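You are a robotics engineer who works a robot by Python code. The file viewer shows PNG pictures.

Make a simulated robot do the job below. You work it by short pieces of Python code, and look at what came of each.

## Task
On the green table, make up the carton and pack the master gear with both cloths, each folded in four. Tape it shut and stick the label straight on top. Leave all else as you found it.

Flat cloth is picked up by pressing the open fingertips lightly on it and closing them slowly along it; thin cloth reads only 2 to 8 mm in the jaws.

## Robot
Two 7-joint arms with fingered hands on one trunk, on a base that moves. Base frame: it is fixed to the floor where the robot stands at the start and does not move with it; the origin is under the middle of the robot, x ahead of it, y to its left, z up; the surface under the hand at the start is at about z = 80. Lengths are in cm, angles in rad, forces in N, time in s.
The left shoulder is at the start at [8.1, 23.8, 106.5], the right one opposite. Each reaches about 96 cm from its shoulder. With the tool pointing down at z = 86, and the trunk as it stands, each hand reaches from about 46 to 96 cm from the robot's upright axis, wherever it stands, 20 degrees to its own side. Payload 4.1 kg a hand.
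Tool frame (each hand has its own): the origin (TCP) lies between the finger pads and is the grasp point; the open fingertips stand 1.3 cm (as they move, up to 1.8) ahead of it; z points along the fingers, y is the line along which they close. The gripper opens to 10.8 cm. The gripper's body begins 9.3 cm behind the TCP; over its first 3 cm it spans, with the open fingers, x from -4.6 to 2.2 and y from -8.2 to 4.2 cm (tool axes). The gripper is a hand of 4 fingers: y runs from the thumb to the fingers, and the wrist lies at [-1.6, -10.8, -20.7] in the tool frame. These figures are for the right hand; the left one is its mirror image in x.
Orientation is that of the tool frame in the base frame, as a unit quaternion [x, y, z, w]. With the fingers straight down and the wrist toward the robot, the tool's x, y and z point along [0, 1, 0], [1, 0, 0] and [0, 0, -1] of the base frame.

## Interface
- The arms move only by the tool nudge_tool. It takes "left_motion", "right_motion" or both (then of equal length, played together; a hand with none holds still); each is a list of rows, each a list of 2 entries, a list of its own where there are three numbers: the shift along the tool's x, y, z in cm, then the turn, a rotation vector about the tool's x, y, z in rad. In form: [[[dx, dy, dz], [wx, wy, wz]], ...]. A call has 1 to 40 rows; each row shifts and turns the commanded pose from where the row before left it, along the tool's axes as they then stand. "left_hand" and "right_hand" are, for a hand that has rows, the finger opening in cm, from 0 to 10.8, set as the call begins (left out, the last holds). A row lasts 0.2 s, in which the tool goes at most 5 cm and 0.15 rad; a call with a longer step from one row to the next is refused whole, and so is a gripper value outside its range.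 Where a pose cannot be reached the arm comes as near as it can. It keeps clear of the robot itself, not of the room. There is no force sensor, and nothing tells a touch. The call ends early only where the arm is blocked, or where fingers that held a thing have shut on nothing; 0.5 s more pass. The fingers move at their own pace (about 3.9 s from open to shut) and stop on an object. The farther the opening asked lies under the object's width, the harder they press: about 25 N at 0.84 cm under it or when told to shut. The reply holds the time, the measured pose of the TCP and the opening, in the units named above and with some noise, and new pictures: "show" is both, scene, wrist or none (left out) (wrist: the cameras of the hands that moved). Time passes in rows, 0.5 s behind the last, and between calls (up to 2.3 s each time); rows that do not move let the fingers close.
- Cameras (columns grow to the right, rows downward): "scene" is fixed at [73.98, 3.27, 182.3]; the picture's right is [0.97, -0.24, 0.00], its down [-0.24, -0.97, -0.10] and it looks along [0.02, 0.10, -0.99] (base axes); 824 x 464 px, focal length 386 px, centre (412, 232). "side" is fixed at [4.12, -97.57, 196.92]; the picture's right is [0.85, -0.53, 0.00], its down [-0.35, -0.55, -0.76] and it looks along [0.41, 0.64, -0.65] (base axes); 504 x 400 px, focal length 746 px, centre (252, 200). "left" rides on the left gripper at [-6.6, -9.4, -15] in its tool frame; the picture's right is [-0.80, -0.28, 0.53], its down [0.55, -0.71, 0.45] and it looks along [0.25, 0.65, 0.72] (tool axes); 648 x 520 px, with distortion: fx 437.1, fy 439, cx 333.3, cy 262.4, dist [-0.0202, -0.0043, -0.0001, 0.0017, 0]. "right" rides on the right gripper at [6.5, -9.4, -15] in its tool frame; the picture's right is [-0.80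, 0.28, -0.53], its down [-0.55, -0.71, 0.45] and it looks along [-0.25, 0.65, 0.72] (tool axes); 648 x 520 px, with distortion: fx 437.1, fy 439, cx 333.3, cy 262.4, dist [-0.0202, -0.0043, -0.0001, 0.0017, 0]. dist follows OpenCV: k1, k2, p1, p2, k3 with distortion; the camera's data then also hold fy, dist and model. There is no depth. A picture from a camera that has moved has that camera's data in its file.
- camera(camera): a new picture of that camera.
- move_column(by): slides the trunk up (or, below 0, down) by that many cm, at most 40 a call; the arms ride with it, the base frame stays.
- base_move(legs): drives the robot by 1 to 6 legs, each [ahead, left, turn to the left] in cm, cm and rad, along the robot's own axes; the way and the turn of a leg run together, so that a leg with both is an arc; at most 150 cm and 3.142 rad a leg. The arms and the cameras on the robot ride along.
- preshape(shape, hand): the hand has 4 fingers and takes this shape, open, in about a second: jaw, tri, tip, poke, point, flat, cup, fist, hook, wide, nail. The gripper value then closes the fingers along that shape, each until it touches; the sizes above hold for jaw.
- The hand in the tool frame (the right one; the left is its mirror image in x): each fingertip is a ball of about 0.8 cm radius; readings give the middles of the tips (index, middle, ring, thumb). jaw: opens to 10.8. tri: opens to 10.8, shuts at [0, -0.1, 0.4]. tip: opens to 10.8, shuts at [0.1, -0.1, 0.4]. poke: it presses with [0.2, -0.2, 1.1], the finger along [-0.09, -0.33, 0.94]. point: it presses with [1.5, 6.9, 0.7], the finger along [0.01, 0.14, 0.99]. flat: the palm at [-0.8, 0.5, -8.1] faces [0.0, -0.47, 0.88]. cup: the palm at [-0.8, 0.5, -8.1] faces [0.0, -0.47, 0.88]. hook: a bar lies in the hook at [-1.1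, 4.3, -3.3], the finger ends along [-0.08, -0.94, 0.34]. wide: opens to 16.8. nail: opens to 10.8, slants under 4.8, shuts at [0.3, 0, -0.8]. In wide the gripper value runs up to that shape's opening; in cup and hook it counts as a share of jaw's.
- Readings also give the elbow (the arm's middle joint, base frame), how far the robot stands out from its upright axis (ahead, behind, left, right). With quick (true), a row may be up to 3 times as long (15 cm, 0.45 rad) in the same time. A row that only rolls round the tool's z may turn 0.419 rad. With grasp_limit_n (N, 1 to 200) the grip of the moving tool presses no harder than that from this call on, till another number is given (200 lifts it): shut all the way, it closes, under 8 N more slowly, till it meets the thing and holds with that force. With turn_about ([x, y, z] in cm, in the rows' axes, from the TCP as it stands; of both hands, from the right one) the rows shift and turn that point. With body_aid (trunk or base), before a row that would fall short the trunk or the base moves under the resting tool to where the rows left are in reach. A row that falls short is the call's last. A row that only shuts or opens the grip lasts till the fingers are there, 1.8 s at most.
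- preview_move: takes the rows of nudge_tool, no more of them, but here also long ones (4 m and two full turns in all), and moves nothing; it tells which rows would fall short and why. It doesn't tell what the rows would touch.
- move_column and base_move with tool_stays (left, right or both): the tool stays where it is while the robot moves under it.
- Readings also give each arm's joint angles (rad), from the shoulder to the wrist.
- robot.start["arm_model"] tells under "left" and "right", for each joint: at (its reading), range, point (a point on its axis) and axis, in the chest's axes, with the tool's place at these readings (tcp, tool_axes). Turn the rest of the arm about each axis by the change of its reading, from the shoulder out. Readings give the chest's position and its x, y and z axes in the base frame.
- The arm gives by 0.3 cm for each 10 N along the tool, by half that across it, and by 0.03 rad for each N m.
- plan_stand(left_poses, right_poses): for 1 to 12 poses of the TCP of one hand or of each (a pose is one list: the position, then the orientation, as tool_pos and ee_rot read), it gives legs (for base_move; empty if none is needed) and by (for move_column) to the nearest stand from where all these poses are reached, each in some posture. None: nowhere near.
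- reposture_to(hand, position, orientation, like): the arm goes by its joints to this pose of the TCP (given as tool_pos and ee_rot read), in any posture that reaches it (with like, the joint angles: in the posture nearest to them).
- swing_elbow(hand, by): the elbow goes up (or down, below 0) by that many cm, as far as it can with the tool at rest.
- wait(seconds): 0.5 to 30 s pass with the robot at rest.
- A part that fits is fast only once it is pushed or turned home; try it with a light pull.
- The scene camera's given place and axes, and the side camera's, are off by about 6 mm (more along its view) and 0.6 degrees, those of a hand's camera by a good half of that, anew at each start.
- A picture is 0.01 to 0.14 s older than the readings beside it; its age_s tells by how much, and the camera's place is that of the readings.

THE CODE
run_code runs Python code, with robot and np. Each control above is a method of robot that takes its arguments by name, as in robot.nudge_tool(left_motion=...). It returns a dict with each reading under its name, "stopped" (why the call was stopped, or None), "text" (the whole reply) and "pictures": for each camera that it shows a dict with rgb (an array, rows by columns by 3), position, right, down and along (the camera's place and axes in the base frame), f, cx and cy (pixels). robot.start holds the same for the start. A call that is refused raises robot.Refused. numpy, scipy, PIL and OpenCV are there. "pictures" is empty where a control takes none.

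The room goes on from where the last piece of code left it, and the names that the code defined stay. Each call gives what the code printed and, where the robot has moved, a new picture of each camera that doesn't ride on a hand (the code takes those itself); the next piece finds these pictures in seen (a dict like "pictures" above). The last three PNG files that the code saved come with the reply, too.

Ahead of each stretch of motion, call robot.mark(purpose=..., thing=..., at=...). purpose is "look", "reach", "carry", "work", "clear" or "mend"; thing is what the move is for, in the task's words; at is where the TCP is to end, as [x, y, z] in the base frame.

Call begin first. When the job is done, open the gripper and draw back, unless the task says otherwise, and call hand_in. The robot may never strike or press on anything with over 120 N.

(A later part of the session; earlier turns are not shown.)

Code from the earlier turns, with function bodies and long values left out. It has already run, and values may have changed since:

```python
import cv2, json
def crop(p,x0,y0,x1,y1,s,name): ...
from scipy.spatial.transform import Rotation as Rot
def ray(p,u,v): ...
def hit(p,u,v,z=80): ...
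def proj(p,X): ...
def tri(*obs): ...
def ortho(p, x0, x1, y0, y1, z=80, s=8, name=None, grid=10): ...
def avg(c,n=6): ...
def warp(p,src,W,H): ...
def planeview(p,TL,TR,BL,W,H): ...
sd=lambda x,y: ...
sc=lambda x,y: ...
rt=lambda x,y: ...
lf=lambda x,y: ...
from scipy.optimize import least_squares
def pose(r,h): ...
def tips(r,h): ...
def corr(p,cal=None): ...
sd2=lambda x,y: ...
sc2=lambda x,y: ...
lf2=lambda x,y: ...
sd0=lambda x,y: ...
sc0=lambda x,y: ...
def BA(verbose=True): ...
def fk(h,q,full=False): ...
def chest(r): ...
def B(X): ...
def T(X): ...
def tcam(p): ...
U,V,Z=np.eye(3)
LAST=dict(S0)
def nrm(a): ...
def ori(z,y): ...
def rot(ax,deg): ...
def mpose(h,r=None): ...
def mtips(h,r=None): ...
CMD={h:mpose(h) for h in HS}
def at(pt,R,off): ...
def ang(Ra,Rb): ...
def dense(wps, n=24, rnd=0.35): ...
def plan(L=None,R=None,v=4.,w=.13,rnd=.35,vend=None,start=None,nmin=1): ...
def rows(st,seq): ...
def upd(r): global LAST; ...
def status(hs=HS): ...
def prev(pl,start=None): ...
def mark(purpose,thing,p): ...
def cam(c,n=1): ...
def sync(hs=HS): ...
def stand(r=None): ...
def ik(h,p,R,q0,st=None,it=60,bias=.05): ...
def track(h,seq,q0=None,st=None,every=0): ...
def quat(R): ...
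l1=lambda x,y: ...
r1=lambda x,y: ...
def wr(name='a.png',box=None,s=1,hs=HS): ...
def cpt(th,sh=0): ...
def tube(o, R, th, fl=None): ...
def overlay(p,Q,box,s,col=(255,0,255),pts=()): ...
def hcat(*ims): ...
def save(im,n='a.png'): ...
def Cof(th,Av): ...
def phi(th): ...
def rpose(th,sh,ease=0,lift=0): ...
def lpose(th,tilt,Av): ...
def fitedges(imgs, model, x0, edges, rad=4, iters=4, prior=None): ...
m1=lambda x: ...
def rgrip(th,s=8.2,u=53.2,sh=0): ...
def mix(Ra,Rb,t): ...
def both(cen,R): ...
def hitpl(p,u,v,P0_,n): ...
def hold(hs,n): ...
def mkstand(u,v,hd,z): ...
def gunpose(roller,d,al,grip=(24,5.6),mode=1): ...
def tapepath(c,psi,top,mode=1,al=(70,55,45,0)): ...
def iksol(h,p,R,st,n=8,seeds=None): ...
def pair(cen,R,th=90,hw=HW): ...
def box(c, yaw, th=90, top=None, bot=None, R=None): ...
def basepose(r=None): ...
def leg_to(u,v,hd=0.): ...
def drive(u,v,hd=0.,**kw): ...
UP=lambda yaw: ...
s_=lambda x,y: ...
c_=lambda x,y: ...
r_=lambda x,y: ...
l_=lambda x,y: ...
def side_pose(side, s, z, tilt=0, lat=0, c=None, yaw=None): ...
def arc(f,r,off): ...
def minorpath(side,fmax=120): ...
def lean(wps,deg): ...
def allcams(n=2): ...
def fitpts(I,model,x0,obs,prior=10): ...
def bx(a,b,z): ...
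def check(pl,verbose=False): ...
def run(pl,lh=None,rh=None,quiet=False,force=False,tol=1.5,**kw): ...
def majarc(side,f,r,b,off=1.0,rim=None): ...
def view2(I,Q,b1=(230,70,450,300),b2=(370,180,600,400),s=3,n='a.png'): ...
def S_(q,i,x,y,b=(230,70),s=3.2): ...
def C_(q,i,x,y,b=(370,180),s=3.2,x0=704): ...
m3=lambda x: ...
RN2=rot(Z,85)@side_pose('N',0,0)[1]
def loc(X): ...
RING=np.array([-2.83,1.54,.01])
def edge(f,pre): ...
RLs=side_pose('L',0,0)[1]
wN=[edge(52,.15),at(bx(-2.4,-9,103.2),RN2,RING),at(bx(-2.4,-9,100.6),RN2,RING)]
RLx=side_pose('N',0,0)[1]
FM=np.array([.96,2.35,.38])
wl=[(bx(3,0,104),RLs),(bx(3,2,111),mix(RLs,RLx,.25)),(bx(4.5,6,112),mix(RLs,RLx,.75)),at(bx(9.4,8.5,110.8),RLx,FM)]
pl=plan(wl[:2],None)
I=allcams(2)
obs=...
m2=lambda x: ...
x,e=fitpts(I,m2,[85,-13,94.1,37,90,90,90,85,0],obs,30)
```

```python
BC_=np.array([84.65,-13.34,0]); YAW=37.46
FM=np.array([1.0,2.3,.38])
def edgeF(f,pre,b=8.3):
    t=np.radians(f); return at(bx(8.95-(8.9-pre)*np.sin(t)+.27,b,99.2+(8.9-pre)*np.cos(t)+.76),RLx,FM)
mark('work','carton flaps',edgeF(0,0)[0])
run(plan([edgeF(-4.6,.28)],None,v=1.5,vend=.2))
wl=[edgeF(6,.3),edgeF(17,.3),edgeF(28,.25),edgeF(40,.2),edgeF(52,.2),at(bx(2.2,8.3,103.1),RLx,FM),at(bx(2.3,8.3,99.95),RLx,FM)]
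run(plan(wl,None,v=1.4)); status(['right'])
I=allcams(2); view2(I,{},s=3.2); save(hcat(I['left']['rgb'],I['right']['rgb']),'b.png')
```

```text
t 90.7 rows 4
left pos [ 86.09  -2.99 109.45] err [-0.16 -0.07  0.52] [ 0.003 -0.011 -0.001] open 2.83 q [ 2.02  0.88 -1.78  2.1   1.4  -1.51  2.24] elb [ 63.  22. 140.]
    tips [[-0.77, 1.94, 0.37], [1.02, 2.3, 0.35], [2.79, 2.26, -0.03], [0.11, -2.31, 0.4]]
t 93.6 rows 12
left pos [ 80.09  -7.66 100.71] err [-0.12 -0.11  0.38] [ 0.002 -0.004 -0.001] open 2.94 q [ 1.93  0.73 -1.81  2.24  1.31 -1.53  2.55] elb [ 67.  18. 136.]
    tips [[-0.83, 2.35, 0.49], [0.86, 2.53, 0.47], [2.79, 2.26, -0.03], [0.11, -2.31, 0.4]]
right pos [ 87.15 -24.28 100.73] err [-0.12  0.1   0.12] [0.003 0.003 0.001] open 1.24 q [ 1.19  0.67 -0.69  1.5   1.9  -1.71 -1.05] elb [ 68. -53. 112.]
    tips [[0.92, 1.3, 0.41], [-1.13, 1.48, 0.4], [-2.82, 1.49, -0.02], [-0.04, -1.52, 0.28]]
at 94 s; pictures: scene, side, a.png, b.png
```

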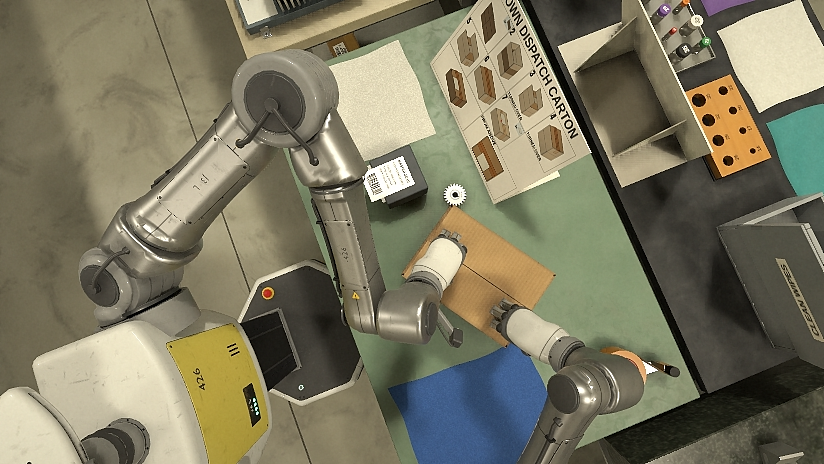

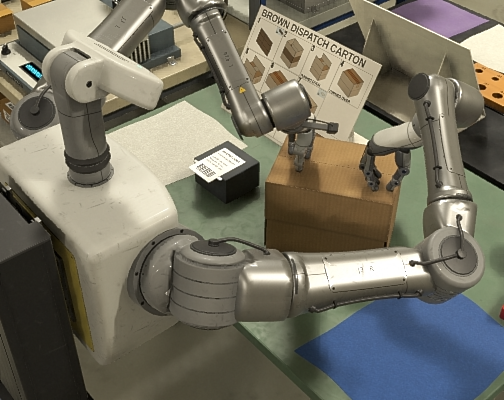

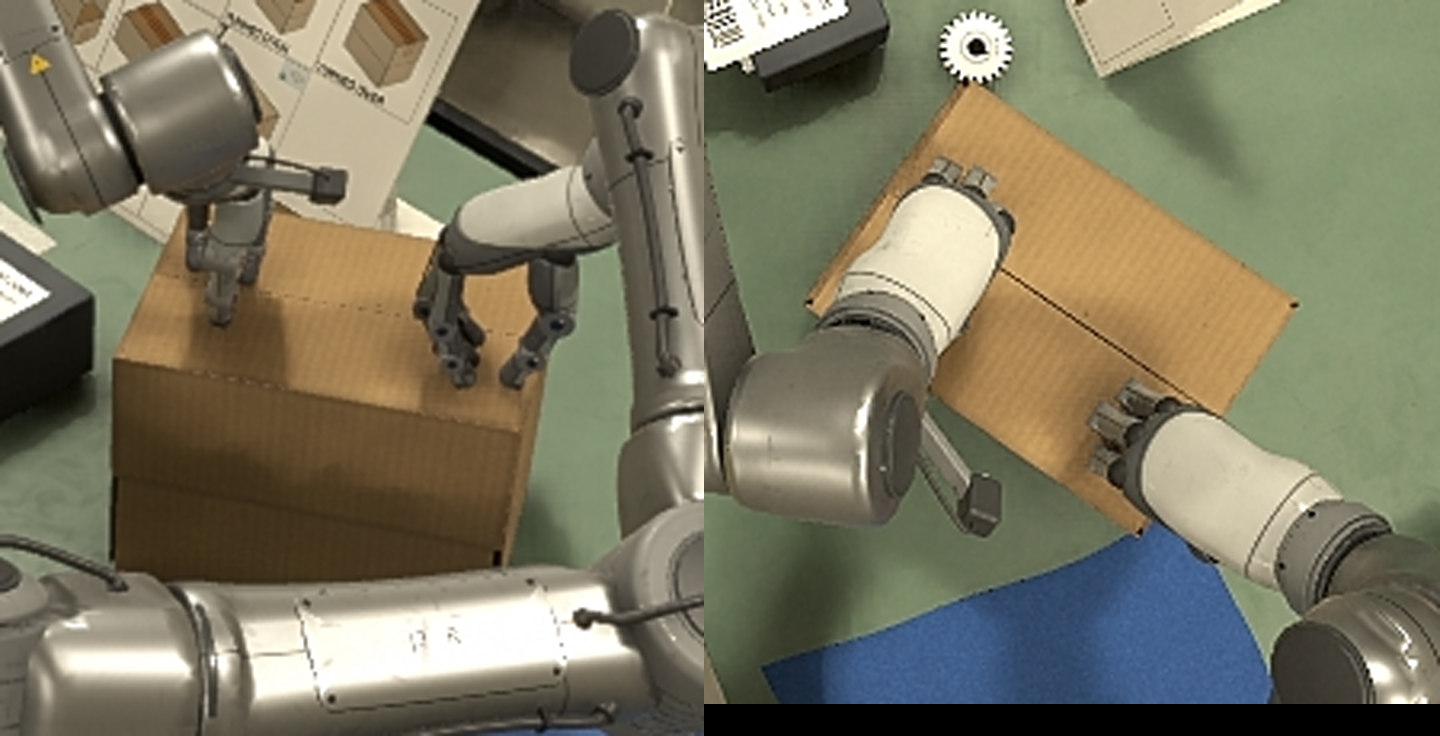

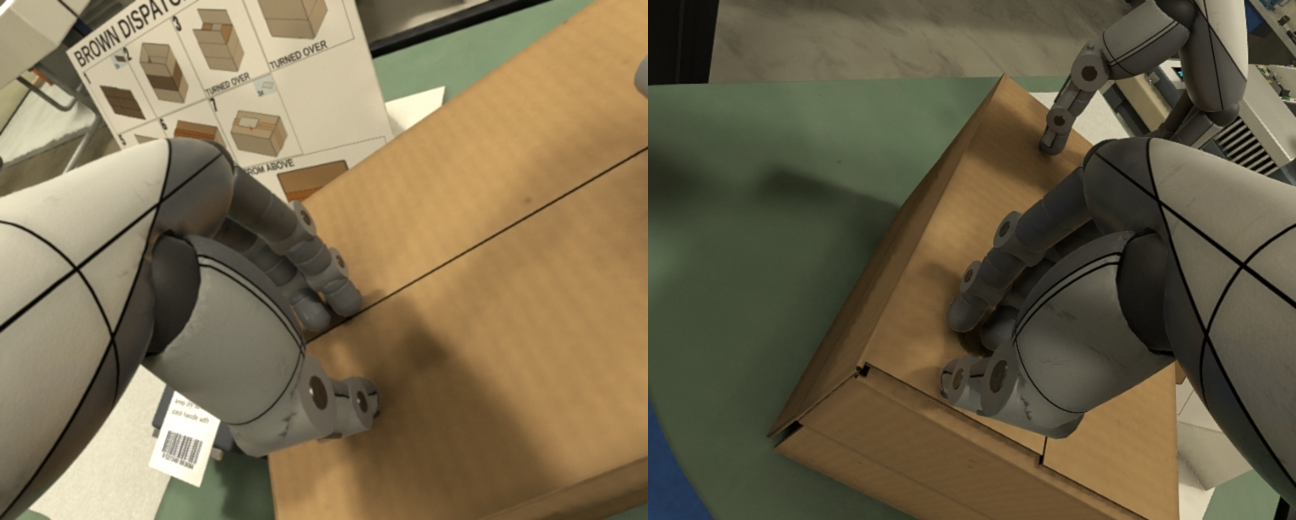

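```python
r=robot.camera(camera='left'); print(r['text'][:200])
I=allcams(2)
m4=lambda x:box([x[0],x[1],x[2]],x[3],x[4],top=dict(L=90,R=90,N=x[5],F=x[6]),bot=dict(N=x[9]),R=Rot.from_rotvec(np.radians(rot(Z,x[3])@[x[7],x[8],0])).as_matrix())
obs=[S_('N',3,114,358),S_('N',2,520,433),S_('N',0,113,478),S_('N',1,501,551),S_('tN',3,154,273),
C_('F',2,1300,303),C_('F',3,968,80),C_('N',3,806,303),C_('N',2,1142,535),('right','N',2,211,368),('right','N',3,356,73),('right','tN',2,392,453),('right','tF',2,396,464),('right','N',1,153,423),('right','bN',2,119,436)]
x,e=fitpts(I,m4,[85,-13,94.1,37,90,90,90,0,0,0],obs,30); np.set_printoptions(suppress=True); print(x.round(2),e); XB=x
view2(I,m4(x))
print([loc(hit(I['left'],*uv,99.4)) for uv in[(308,341),(480,243),(647,148)]],[loc(t) for t in mtips('left')])
```

```text
taken
[ 85.67 -12.78  94.22  33.95  88.75  88.07  86.74  -0.26  -1.11  -4.64] 2.1
[array([ 1.76,  9.32, 99.4 ]), array([ 1.24,  0.11, 99.4 ]), array([ 0.82, -6.94, 99.4 ])] [array([  2.19,   6.45, 100.23]), array([  2.37,   8.14, 100.25]), array([  2.1 ,  10.07, 100.75]), array([ -2.47,   7.4 , 100.3 ])]
at 94 s; pictures: a.png
```

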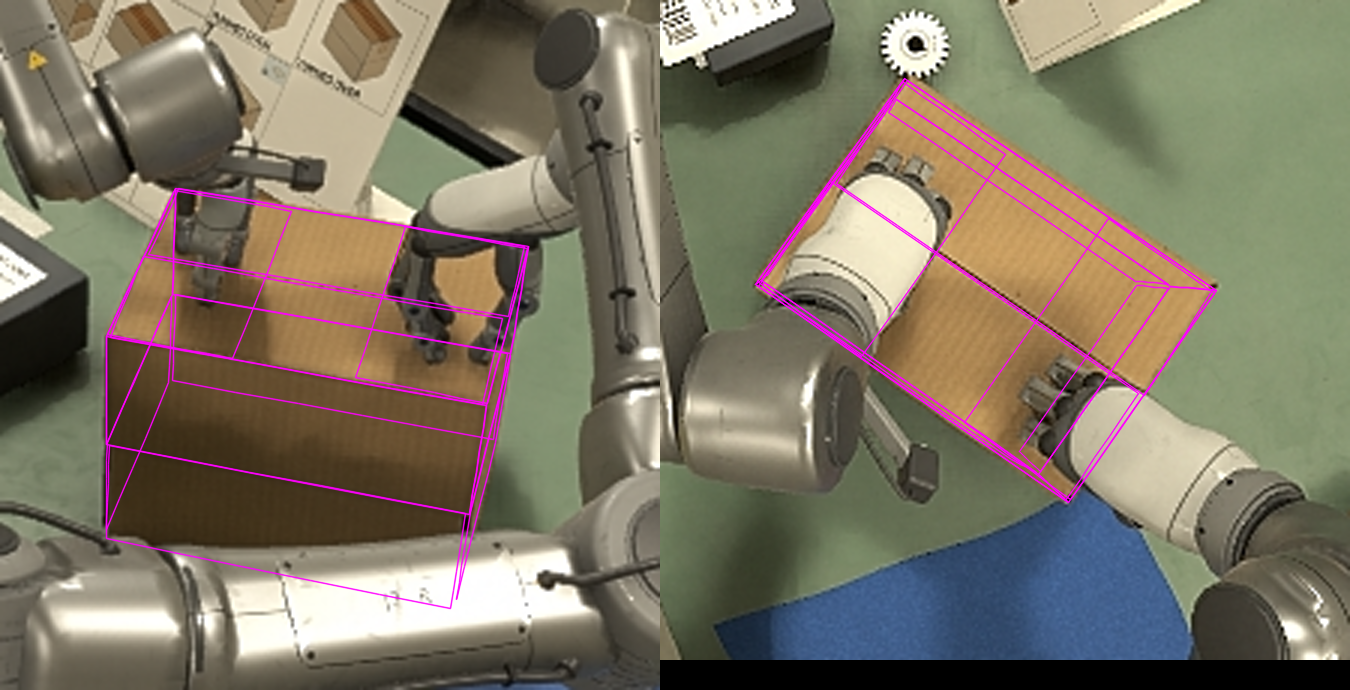

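```python
BC_=np.array([85.67,-12.78,0]); YAW=33.95
pL=(CMD['left'][0]+CMD['left'][1][:,1]*1.0,CMD['left'][1])
mark('work','carton flaps',pL[0]); run({'left':[(CMD['left'][0]+CMD['left'][1][:,1]*t,CMD['left'][1]) for t in(.33,.67,1.,1.)]},lh=4.9)
def down(deg): return ori(-Z,rot(Z,deg)@U)
print([loc(t) for t in mtips('left')])
wr_=[(CMD['right'][0]+[0,-1,5],rot(Z,-5)@CMD['right'][1]),(np.array([94,-38,106.]),down(70)),(np.array([100,-50,101.]),down(15)),(np.array([103,-55,97.]),down(-32))]
pl=plan(None,wr_,w=.14); check(pl,True)
mark('reach','tape gun',[100,-52.5,83]); run(pl,rh=8)
G1=cam('right',4); save(G1['rgb']); save(cam('left')['rgb'],'b.png')
```

```text
t 94.9 rows 4
left pos [ 80.97  -7.03 100.62] err [-0.04 -0.09  0.29] [ 0.    -0.007 -0.004] open 4.45 q [ 1.92  0.74 -1.82  2.23  1.29 -1.52  2.52] elb [ 67.  18. 136.]
    tips [[-0.8, 2.4, 0.28], [1.0, 3.52, 0.41], [2.8, 3.24, -0.05], [0.08, -2.0, 0.14]]
[array([  1.76,   6.74, 100.36]), array([  2.77,   8.6 , 100.23]), array([  2.38,  10.38, 100.68]), array([ -2.69,   7.36, 100.47])]
{'right': ([1.15, 1.03, -1.11, 1.46, 0.86, -1.31, 1.3], 0.0, 0.33, (6, 0))}
t 99.8 rows 22
right pos [102.95 -54.93  97.02] err [-0.05  0.07  0.02] [ 0.004 -0.     0.002] open 8.33 q [ 1.01  0.94 -0.81  1.45  0.72 -1.44  1.17] elb [ 61. -62. 111.]
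    tips [[0.88, 4.68, 0.41], [-1.01, 4.71, 0.46], [-2.77, 4.79, 0.02], [-0.48, -4.82, 0.34]]
at 100 s; pictures: scene, side, a.png, b.png
```

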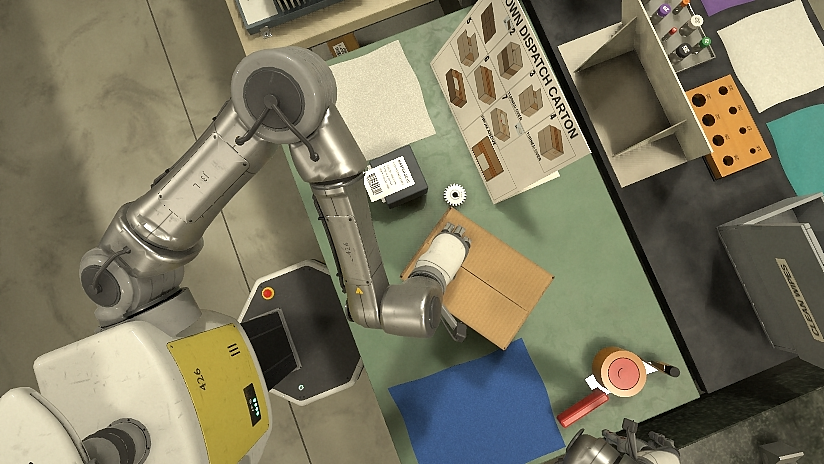

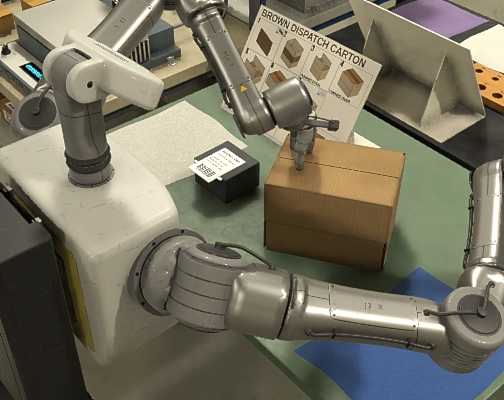

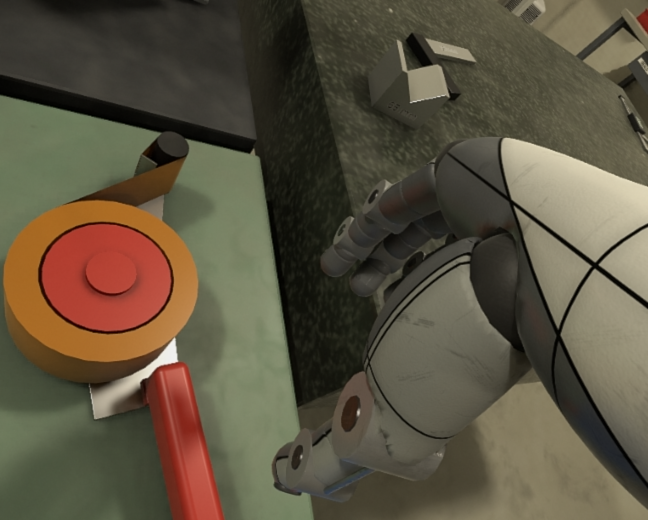

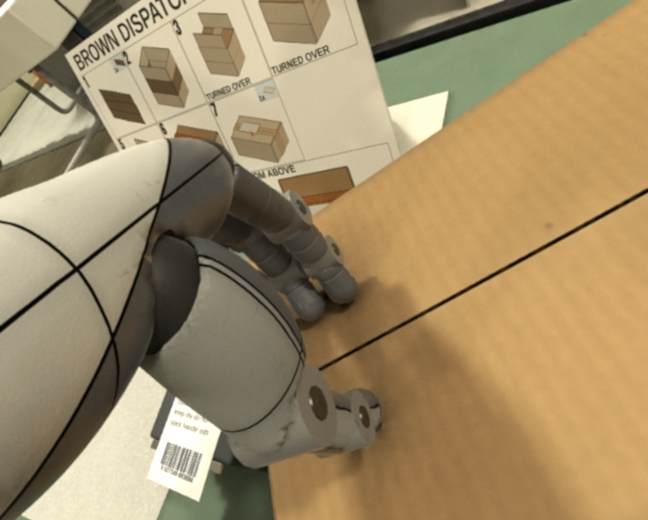

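```python
crop(G1,60,115,220,245,7,'a.png')
GS=cam('scene',6)
crop(GS,545,330,700,440,8,'b.png')
crop(G1,0,190,260,520,3,'c.png')
```

```text
at 100 s; pictures: a.png, b.png, c.png
```

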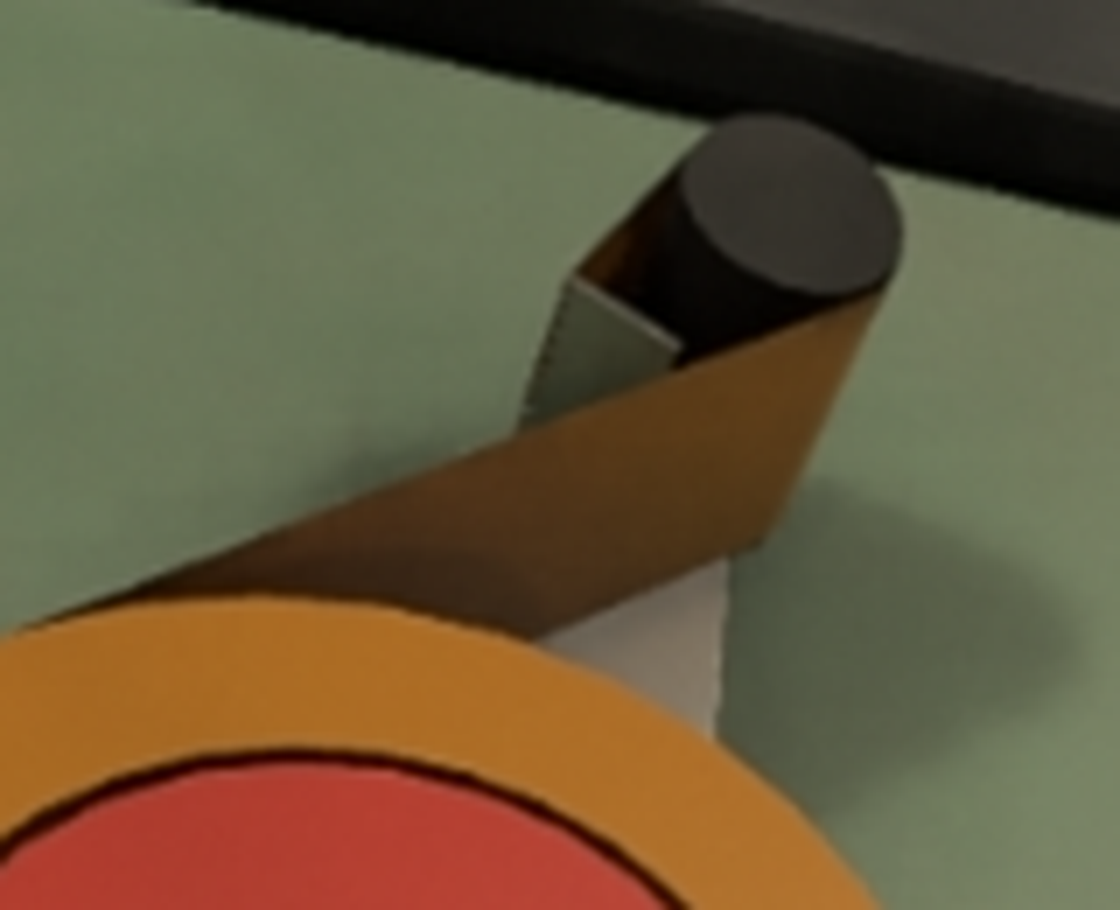

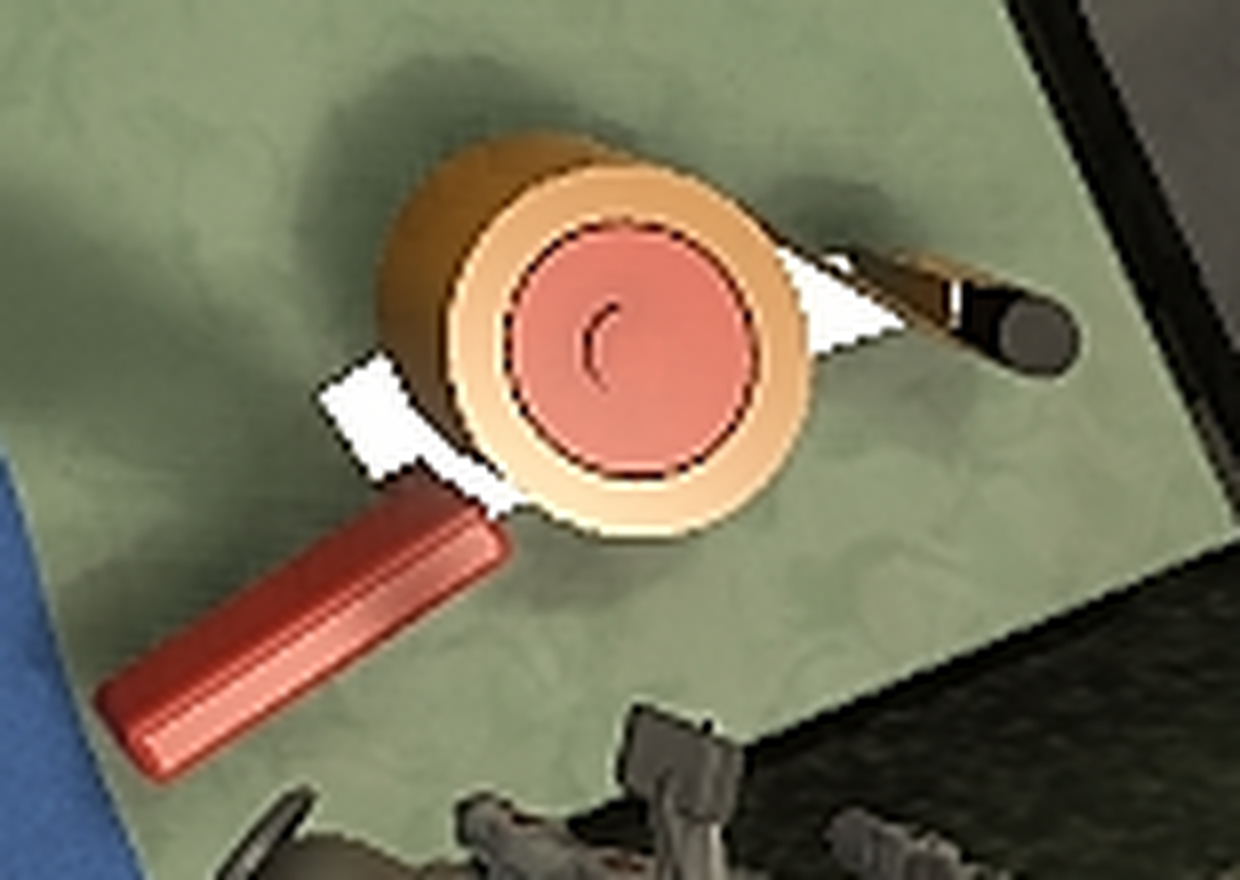

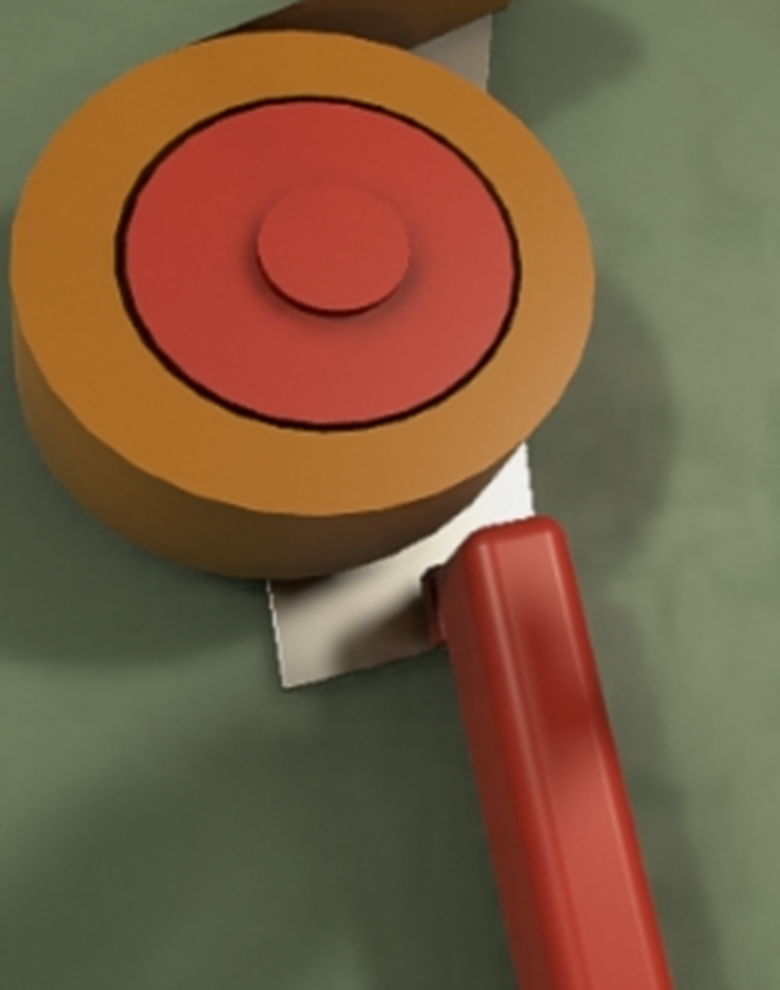

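```python
ga=lambda x,y:(G1,60+x/7-.5,115+y/7-.5); gs=lambda x,y:(GS,545+x/8-.5,330+y/8-.5); gc=lambda x,y:(G1,x/3-.5,190+y/3-.5)
for n,o in dict(roller=[ga(790,205),gs(1040,335)],bladetip=[ga(573,276),gs(955,281)],bladeroot=[ga(684,347),gs(952,324)],knob=[gc(333,247),gs(632,347)],plate=[gc(284,688),gs(316,399)],hand0=[gc(517,530),gs(488,533)]).items(): print(n,tri(*o))
def circ(pts):
    pts=np.array(pts)[:,:2]; o=least_squares(lambda x:np.linalg.norm(pts-x[:2],axis=1)-x[2],np.r_[pts.mean(0),2]); return o.x.round(2)
for z in(85.2,85.6,86):
    print(z,'roll',circ([hit(*gc(*p),z) for p in[(10,262),(290,31),(595,285),(300,516),(90,425),(500,110),(90,108),(520,440)]]),circ([hit(*gs(*p),z) for p in[(447,345),(630,162),(813,355),(635,540)]]),
     'roller',circ([hit(*ga(*p),z) for p in[(681,185),(765,113),(903,230),(825,297),(720,260),(860,145)]]),circ([hit(*gs(*p),z) for p in[(1000,332),(1040,296),(1080,337),(1042,376)]]))
print('roll bottom',[hit(*gc(*p),80.5).round(1) for p in[(270,578),(100,510),(440,535)]])
print('tape bottom at roller',hit(*ga(762,542),80.5).round(2),'top',hit(*ga(888,290),85.3).round(2))
for z in(84.3,84.8): print('handle',z,[hit(*gc(*p),z).round(2) for p in[(470,537),(562,525),(548,988),(672,988)]],[hit(*gs(*p),z).round(2) for p in[(478,505),(512,550),(128,735),(162,782)]])
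print('handle low',[hit(*gc(*p),81.2).round(2) for p in[(440,600),(514,988)]],[hit(*gs(*p),81.2).round(2) for p in[(98,692),(400,480)]])
```

```text
roller (array([122.75, -52.1 ,  85.48]), [0.07, 0.07])
bladetip (array([121.07, -49.79,  85.51]), [0.01, 0.01])
bladeroot (array([120.48, -50.92,  85.46]), [0.02, 0.02])
knob (array([111.24, -47.96,  85.76]), [0.05, 0.05])
plate (array([103.47, -47.99,  80.65]), [0.13, 0.13])
hand0 (array([105.52, -51.76,  84.69]), [0.14, 0.14])
85.2 roll [111.35 -48.06   5.39] [111.32 -48.24   5.49] roller [122.98 -52.17   1.27] [122.93 -52.33   1.18]
85.6 roll [111.16 -48.01   5.31] [111.17 -48.07   5.47] roller [122.62 -52.05   1.25] [122.72 -52.13   1.18]
86 roll [110.97 -47.95   5.23] [111.01 -47.89   5.44] roller [122.26 -51.94   1.23] [122.51 -51.94   1.17]
roll bottom [array([105.9, -47.6,  80.5]), array([107.5, -44.4,  80.5]), array([106.7, -51.1,  80.5])]
tape bottom at roller [121.78 -52.96  80.5 ] top [121.95 -53.14  85.3 ]
handle 84.3 [array([105.66, -50.88,  84.3 ]), array([105.83, -52.77,  84.3 ]), array([ 97.21, -52.07,  84.3 ]), array([ 96.74, -54.41,  84.3 ])] [array([105.56, -51.13,  84.3 ]), array([105.98, -52.69,  84.3 ]), array([ 93.1 , -53.42,  84.3 ]), array([ 93.52, -55.03,  84.3 ])]
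handle 84.8 [array([105.53, -50.77,  84.8 ]), array([105.7 , -52.62,  84.8 ]), array([ 97.23, -51.94,  84.8 ]), array([ 96.77, -54.23,  84.8 ])] [array([105.39, -50.89,  84.8 ]), array([105.81, -52.45,  84.8 ]), array([ 93.  , -53.18,  84.8 ]), array([ 93.41, -54.78,  84.8 ])]
handle low [array([105.08, -50.92,  81.2 ]), array([ 97.21, -52.23,  81.2 ])] [array([ 93.38, -53.43,  81.2 ]), array([104.64, -51.  ,  81.2 ])]
at 100 s; pictures: none, as the robot has not moved
```

```python
G0=np.array([122.75,-52.1,82.95]); gh=rot(Z,191)@U; gw=rot(Z,101)@U
RG0=np.stack([gh,gw,np.cross(gh,gw)],1)   # gun axes h,w,n (n down)
print('plate',[((hit(*gc(*p),80.4)-G0)@RG0).round(1) for p in[(492,15),(487,88),(526,440),(533,515),(284,688),(268,582),(430,650)]])
gp=G0+19.3*gh+3.53*gw+[0,0,.05]; Rg=ori(-Z,-gw)
wr_=[(gp+[0,0,8],down(-70)),(gp+[0,0,4],Rg),(gp,Rg)]
pl=plan(None,wr_,v=3,w=.14); check(pl,True)
mark('reach','tape gun',gp); run(pl,rh=6)
G2=cam('right',2); save(G2['rgb'])
```

```text
plate [array([ 1.3, -0.2,  2.5]), array([3.7, 0.4, 2.5]), array([13.7,  1.6,  2.5]), array([15.5,  1.9,  2.5]), array([18. ,  7.7,  2.5]), array([15.7,  7.7,  2.5]), array([18. ,  4.8,  2.5])]
{'right': ([1.09, 0.61, -1.1, 0.96, 0.68, -1.63, 1.94], 0.0, 0.3, (6, 5))}
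t 102.3 rows 10
right pos [103.1  -52.21  83.04] err [-0.03  0.11  0.04] [0.004 0.002 0.002] open 6.01 q [ 1.03  0.56 -0.9   0.96  0.51 -1.68  1.86] elb [ 66. -50. 104.]
    tips [[0.93, 3.78, 0.46], [-1.0, 3.84, 0.41], [-2.72, 3.85, -0.01], [-0.36, -3.83, 0.26]]
at 102 s; pictures: scene, side, a.png
```

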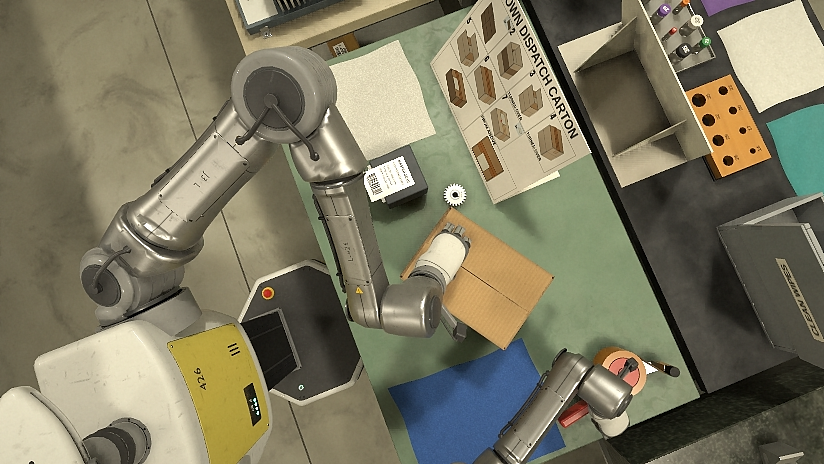

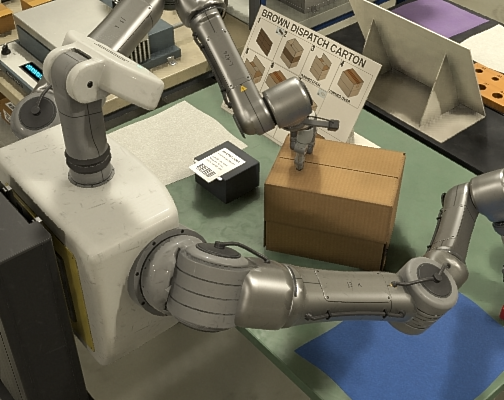

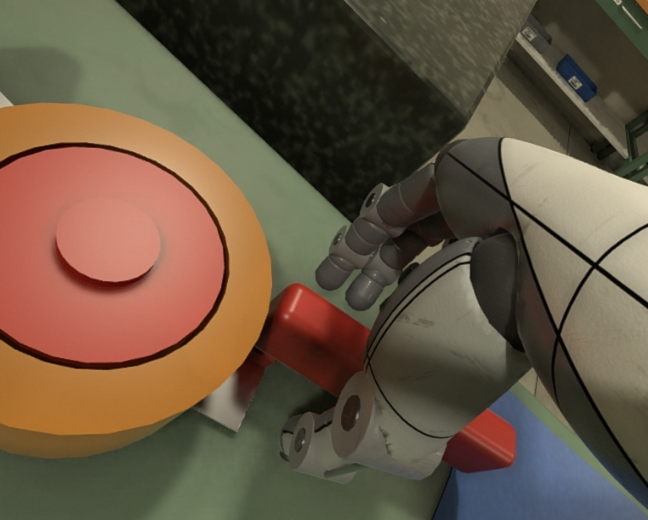

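```python
print('knob',((hit(G2,108,240,85.8)-G0)@RG0).round(2),'plate',((hit(G2,237,431,80.45)-G0)@RG0).round(2),'handle',[((hit(G2,*p,84.6)-G0)@RG0).round(2) for p in[(297,285),(516,432),(513,464),(365,330)]])
mark('reach','tape gun',gp)
run(hold(['right'],1),rh=0,grasp_limit_n=200)
G3=cam('right',2); save(G3['rgb'])
```

```text
knob [10.42  6.09 -2.85] plate [17.95  7.52  2.5 ] handle [array([16.59,  2.79, -1.65]), array([29.29,  2.97, -1.65]), array([29.13,  4.53, -1.65]), array([20.07,  2.81, -1.65])]
t 105.2 rows 1
right pos [103.11 -52.18  83.07] err [-0.02  0.14  0.07] [0.004 0.    0.002] open 1.56 q [ 1.03  0.56 -0.9   0.96  0.51 -1.68  1.86] elb [ 66. -50. 104.]
    tips [[0.84, 1.47, 0.37], [-1.08, 1.46, 0.34], [-2.83, 1.36, -0.17], [0.01, -1.81, 0.24]]
at 105 s; pictures: scene, side, a.png
```

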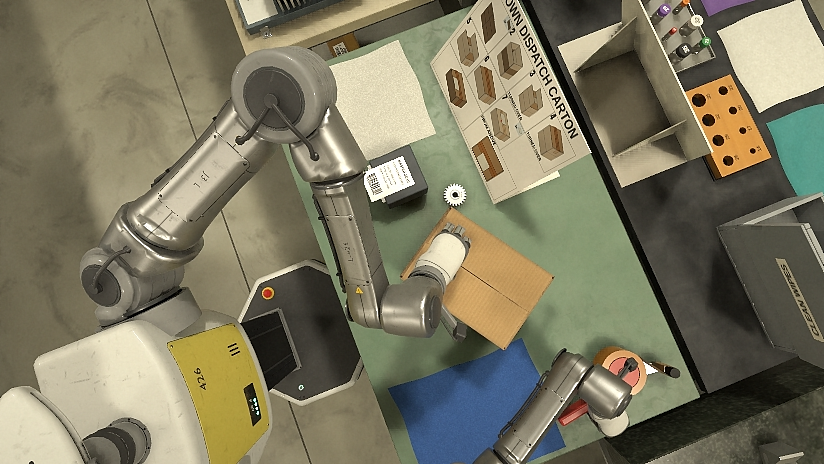

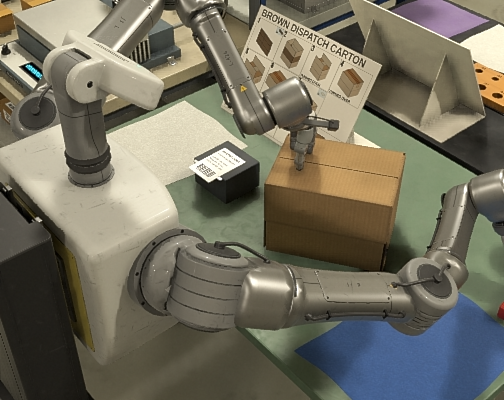

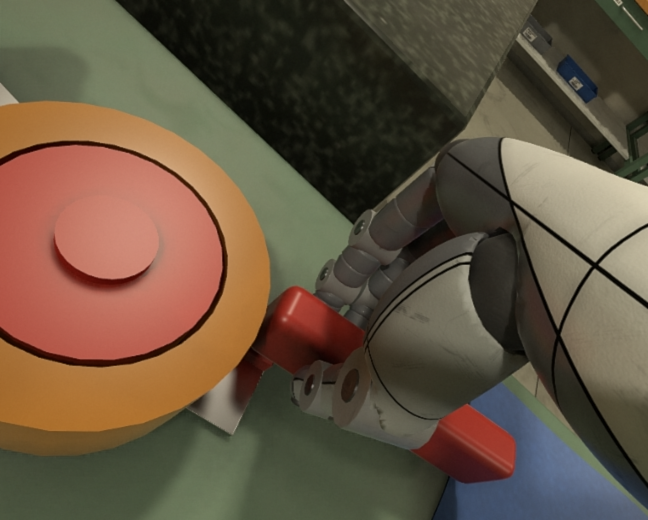

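```python
Gg=mpose('right')
def about(pose_,pt,Rm,sh=(0,0,0)): return np.asarray(pt)+Rm@(pose_[0]-pt)+sh,Rm@pose_[1]
piv=G0-1.2*gw-2.6*Z; P_=CMD['right']
wr_=[about(P_,piv,rot(gh,-20),[-.3,0,.2]),about(P_,piv,rot(gh,-42),[-1.5,.5,.8]),about(P_,piv,rot(gh,-62),[-5,2,4])]
pl=plan(None,wr_,v=2.5,w=.1); check(pl,True)
mark('carry','tape gun',wr_[-1][0]); run(pl)
G4=cam('right',2); save(G4['rgb'])
```

```text
{'right': ([1.17, 0.8, -0.79, 0.59, 1.62, -1.68, 1.36], 0.048, 0.33, (6, 12))}
{'right': ([1.17, 0.8, -0.79, 0.59, 1.62, -1.68, 1.36], 0.048, 0.33, (6, 12))}
Traceback (most recent call last):
  File "code61", line 7, in <module>
    mark('carry','tape gun',wr_[-1][0]); run(pl)
                                         ~~~^^^^
  File "code43", line 10, in run
    if not force and not check(pl): raise RuntimeError('out of reach; not moved')
                                    ^^^^^^^^^^^^^^^^^^^^^^^^^^^^^^^^^^^^^^^^^^^^^
RuntimeError: out of reach; not moved
at 105 s; pictures: none, as the robot has not moved
```

```python
wr_=[about(P_,piv,rot(gh,-20),[-.8,0,.3]),about(P_,piv,rot(gh,-42),[-4,1,1.5]),about(P_,piv,rot(gh,-62),[-10,3,5])]
pl=plan(None,wr_,v=2.5,w=.1); check(pl,True)
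mark('carry','tape gun',wr_[-1][0]); run(pl)
G4=cam('right',2); save(G4['rgb'])
```

```text
{'right': ([1.0, 0.95, -0.7, 1.0, 1.67, -1.67, 1.56], 0.0, 0.32, (6, 10))}
t 108.3 rows 13
right pos [ 94.   -54.06  90.78] err [-0.05  0.02  0.01] [-0.008  0.008 -0.002] open 1.44 q [ 0.9   0.82 -0.33  1.02  1.36 -1.87  1.57] elb [ 61. -61. 106.]
    tips [[0.97, 1.52, 0.53], [-0.94, 1.41, 0.27], [-2.74, 1.31, 0.01], [0.01, -1.81, 0.24]]
at 108 s; pictures: scene, side, a.png
```

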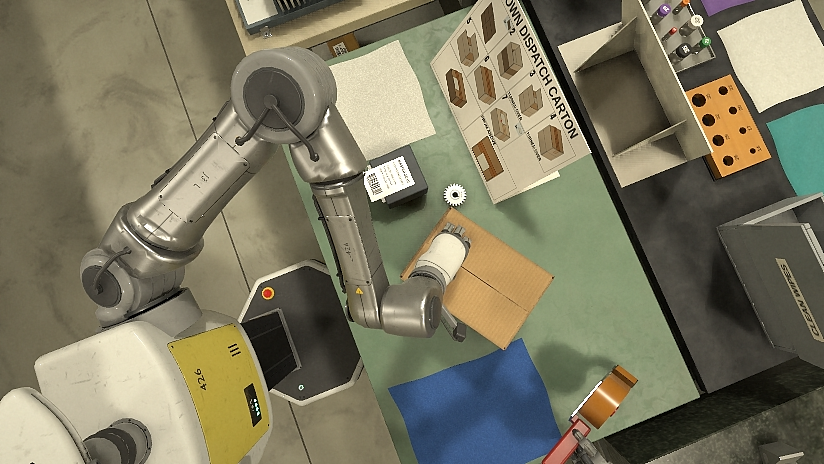

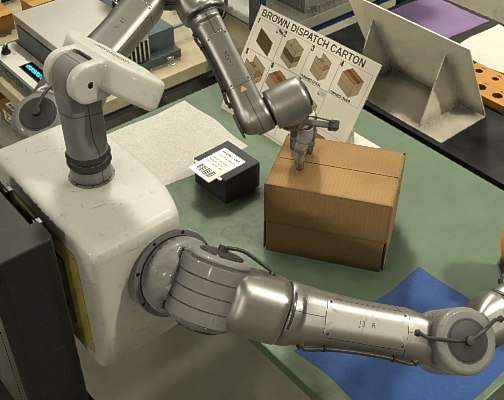

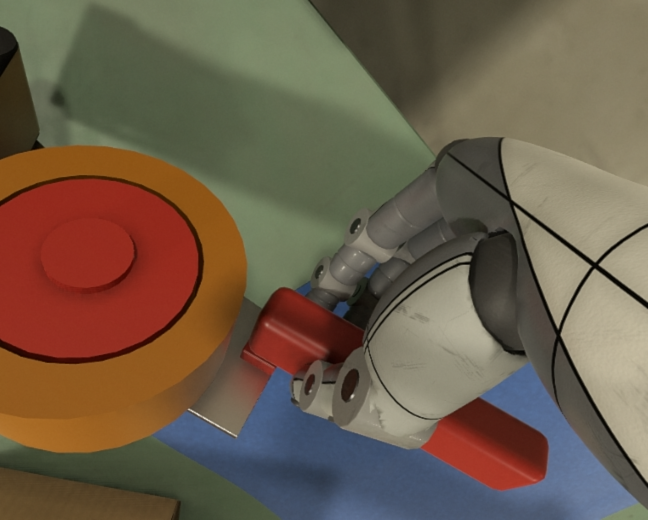

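```python
def circle(c,r,n=48,a0=0,a1=360): a=np.radians(np.linspace(a0,a1,n)); return np.array(c)+np.stack([r*np.cos(a),r*np.sin(a),0*a],1)
def hubmask(p):
    im=p['rgb'].astype(float); R_,G_,B_=im[...,0],im[...,1],im[...,2]
    m=((R_>1.7*G_)&(G_<1.45*B_+6)&(R_>45)).astype(np.uint8); m=cv2.morphologyEx(m,cv2.MORPH_OPEN,np.ones((3,3)))
    return m
def redparts(p):
    m=hubmask(p); cs,_=cv2.findContours(m,cv2.RETR_EXTERNAL,cv2.CHAIN_APPROX_NONE); cs=sorted(cs,key=cv2.contourArea,reverse=True)
    hub=[c for c in cs if c[:,0,0].mean()<260][0]; hub=cv2.convexHull(hub)[:,0].astype(float)
    return hub[(hub[:,0]>2)&(hub[:,1]>2)]
hb=redparts(G2); X=np.array([(hit(G2,u,v,85.45)-G0)@RG0 for u,v in hb]); print('hub',circ(X),len(hb))
HC=np.r_[circ(X)[:2],-2.5]; HR=circ(X)[2]
GUN={'roll':circle(HC+[0,0,.05],5.42),'roll2':circle(HC+[0,0,4.85],5.42),'hub':circle(HC,HR),'roller':circle([0,0,-2.55],1.2,16),'roller2':circle([0,0,2.5],1.2,16),
 'plate':np.array([[1,-.25,2.5],[17,2.05,2.5],[17.95,7.52,2.5],[12,8,2.5]]),'blade':np.array([[1.21,2.59,-2.55],[2,1.6,-2.55],[2,1.6,2.5],[1.21,2.59,2.5]]),
 'h1':np.array([[16.6,2.6,-1.7],[29.3,2.7,-1.7],[29.3,4.8,-1.7],[16.6,4.7,-1.7]]),'h2':np.array([[16.6,2.6,1.7],[29.3,2.7,1.7],[29.3,4.8,1.7],[16.6,4.7,1.7]])}
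def gunQ(g): return {k:g[0]+v@g[1].T for k,v in GUN.items()}
def rel(a,b): return a[1].T@(b[0]-a[0]),a[1].T@b[1]
def mul(a,b): return a[0]+a[1]@b[0],a[1]@b[1]
def inv(a): return -a[1].T@a[0],a[1].T
GH0=rel(Gg,(G0,RG0))
def fitgun(p,pts,g0=None,extra=()):
    hp=mpose('right'); hb=redparts(p); g0=g0 or GH0
    def G(x): return mul(hp,about(g0,np.zeros(3),Rot.from_rotvec(x[3:]).as_matrix(),x[:3]))
    def res(x):
        g=G(x); r=[]
        for u,v in hb:
            q=(hitpl(p,u,v,g[0]+g[1]@HC,g[1][:,2])-g[0])@g[1]; r.append((np.linalg.norm(q[:2]-HC[:2])-HR)/.04*np.sqrt(12/len(hb)))
        for X,u,v in pts: r+=list((proj(p,g[0]+g[1]@np.array(X))-[u,v])/2)
        for pp,X,u,v in extra: r+=list((proj(pp,g[0]+g[1]@np.array(X))-[u,v])/.8)
        return np.r_[r,x[:3]/[.6,.25,.6],x[3:]/.3]
    o=least_squares(res,np.zeros(6),loss='soft_l1'); g=G(o.x); gh_=rel(hp,g)
    d=Rot.from_matrix(gh_[1]@GH0[1].T).as_rotvec()
    print('in hand: turn xyz deg',np.degrees(d).round(1),'roller',gh_[0].round(2),'world roller',g[0].round(2),'res',np.abs(o.fun).max().round(1)); return gh_
PC=[17.95,7.52,2.5]
GH=fitgun(G3,[(PC,230,435)]); GH=fitgun(G4,[(PC,236,437)])
g=mul(mpose('right'),GH); sc_=cam('scene',2)
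save(hcat(overlay(G4,gunQ(g),(0,0,648,520),1),overlay(sc_,gunQ(g),(520,340,680,464),4)))
```

```text
hub [10.45  6.04  3.6 ] 40
in hand: turn xyz deg [-62.4  38.1 -33.4] roller [ 23.87 -12.46  -4.45] world roller [117.19 -47.57 103.64] res 17.5
in hand: turn xyz deg [ -2.2 -13.4   4.8] roller [18.52  5.05  4.45] world roller [111.84 -49.09  84.05] res 1.3
at 108 s; pictures: a.png
```

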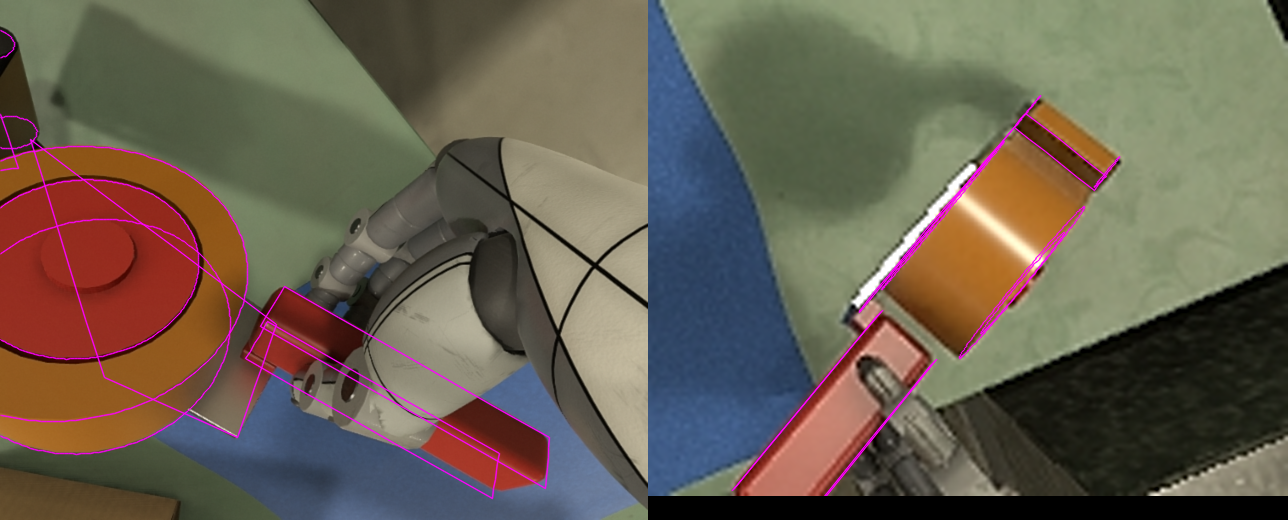

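```python
def gframe(roller,al,yaw=None,roll=0):
    d=rot(Z,YAW if yaw is None else yaw)@V; a=np.radians(al); h=d*np.cos(a)+Z*np.sin(a); w=-d*np.sin(a)+Z*np.cos(a)
    return np.asarray(roller,float),rot(h,roll)@np.stack([h,w,np.cross(h,w)],1)
def hand_for(g): return mul(g,inv(GH))
wr_=[hand_for(gframe([107,-47,89],25,85,8)),hand_for(gframe([101,-38,94],58,58)),hand_for(gframe(bx(0,-18,95),82))]
print([w[0].round(1) for w in wr_])
pl=plan(None,wr_,v=3,w=.12); check(pl,True)
g=[mul(p,GH)[0].round(0) for p in pl['right']]; print(np.array(g)[::2].tolist())
mark('carry','tape gun',wr_[-1][0]); run(pl)
G4=cam('right',2); save(G4['rgb'])
```

```text
[array([ 90.9, -45.3, 100.2]), array([ 94.6, -34.2, 112.2]), array([ 95.9, -28.3, 114.7])]
{'right': ([1.81, 1.25, -1.71, 1.73, 2.84, -0.45, 2.98], 0.654, 0.02, (7, 11))}
[[112.0, -49.0, 85.0], [111.0, -49.0, 86.0], [109.0, -48.0, 88.0], [107.0, -47.0, 89.0], [106.0, -45.0, 90.0], [104.0, -42.0, 92.0], [102.0, -39.0, 93.0], [100.0, -36.0, 94.0], [97.0, -32.0, 94.0], [96.0, -29.0, 95.0]]
{'right': ([1.81, 1.25, -1.71, 1.73, 2.84, -0.45, 2.98], 0.654, 0.02, (7, 11))}
Traceback (most recent call last):
  File "code64", line 10, in <module>
    mark('carry','tape gun',wr_[-1][0]); run(pl)
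                                         ~~~^^^^
  File "code43", line 10, in run
    if not force and not check(pl): raise RuntimeError('out of reach; not moved')
                                    ^^^^^^^^^^^^^^^^^^^^^^^^^^^^^^^^^^^^^^^^^^^^^
RuntimeError: out of reach; not moved
at 108 s; pictures: none, as the robot has not moved
```

```python
def jpath(h,qs,n=12,st=None):
    c,C=st or stand(); q0=np.array(LAST[h+'_joint angles']); p0,R0,_,_=fk(h,q0); corr_=CMD[h][0]-(c+C@p0)
    Qs=np.array([q0]+list(qs)); t=np.linspace(0,len(qs),n*len(qs)+1)[1:]; out=[]
    for s in t:
        q=np.array([np.interp(s,np.arange(len(Qs)),Qs[:,k]) for k in range(7)]); p,R,_,_=fk(h,q); out.append((c+C@p+corr_*(1-s/len(qs)),C@R))
    return out
def spheres(h,q,st=None,gun=None,op=3):
    c,C=st or stand(); p,R,pts,ax=fk(h,q); p=c+C@p;R=C@R;pts=c+pts@C.T; m=np.array([1 if h=='right' else -1,1,1]); S=[]
    def cap(a,b,r,n,name): S.extend([(x,r,name) for x in np.linspace(a,b,n)])
    cap(pts[1],pts[3],6,8,'upper'); cap(pts[3],pts[5],5.2,8,'fore'); S.append((pts[5],7.2,'wrist'))
    L=lambda v:p+R@(np.array(v)*m)
    cap(L([-1.6,-7.5,-16.3]),L([-1.2,.5,-8.5]),3.9,4,'hand'); S.append((L([6.8,-10,-16]),2.6,'cam'))
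    for x in(.9,-2.8): cap(L([x,3,-7.5]),L([x,op/2+2.2,-3]),1.2,3,'fing'); cap(L([x,op/2+2.2,-3]),L([x,op/2+.8,.4]),1,3,'fing')
    cap(L([0,-5,-9]),L([0,-op/2-3,-4]),2,3,'thumb'); cap(L([0,-op/2-3,-4]),L([0,-op/2-.8,.3]),1.1,3,'thumb')
    if gun is not None:
        g=mul((p,R),gun); Gp=lambda v:g[0]+g[1]@np.array(v)
        cap(Gp([17,3.6,0]),Gp([28.5,3.7,0]),2,5,'handle'); S.extend([(Gp(x),2.9,'roll') for x in circle([10.45,6.05,0],2.8,9)]); cap(Gp([0,0,-1.5]),Gp([0,0,1.5]),1.3,3,'roller')
    return S
def clear(A,Bs):
    a=np.array([s[0] for s in A]);b=np.array([s[0] for s in Bs]); D=np.linalg.norm(a[:,None]-b[None],axis=2)-np.array([s[1] for s in A])[:,None]-np.array([s[1] for s in Bs])[None]
    i,j=np.unravel_index(D.argmin(),D.shape); return round(float(D.min()),1),A[i][2],Bs[j][2]
tgt=hand_for(gframe(bx(0,-18,95),82))
sol=iksol('right',*tgt,stand(),14)
for m,q in sol: print(round(m,2),q.round(2),(stand()[0]+fk('right',q)[2][3]).round(0))
```

```text
0.6 [ 0.8   0.66 -0.11  1.91  1.5  -1.23 -1.88] [ 61. -58. 101.]
0.6 [ 0.8   0.69 -0.14  1.91  1.52 -1.19 -1.88] [ 60. -59. 102.]
0.6 [ 1.07  1.15 -0.74  1.91  1.94 -0.62 -1.99] [ 57. -68. 117.]
0.6 [ 0.81  0.75 -0.2   1.91  1.56 -1.12 -1.88] [ 60. -60. 103.]
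0.6 [ 0.83  0.83 -0.27  1.91  1.61 -1.04 -1.88] [ 59. -62. 105.]
0.6 [ 0.95  1.05 -0.55  1.91  1.8  -0.77 -1.92] [ 58. -66. 112.]
0.6 [ 0.92  1.01 -0.49  1.91  1.76 -0.81 -1.91] [ 58. -66. 111.]
0.6 [ 0.97  1.07 -0.59  1.91  1.83 -0.73 -1.93] [ 58. -67. 113.]
0.6 [ 0.92  1.02 -0.5   1.91  1.77 -0.81 -1.91] [ 58. -66. 111.]
0.6 [ 0.91  0.99 -0.46  1.91  1.74 -0.84 -1.9 ] [ 58. -65. 110.]
0.56 [ 1.79  1.27 -2.01  1.85  0.63  0.41 -0.58] [ 57. -65. 133.]
0.51 [ 1.82  1.26 -2.06  1.86  0.7   0.42 -0.63] [ 57. -65. 134.]
at 108 s; pictures: none, as the robot has not moved
```

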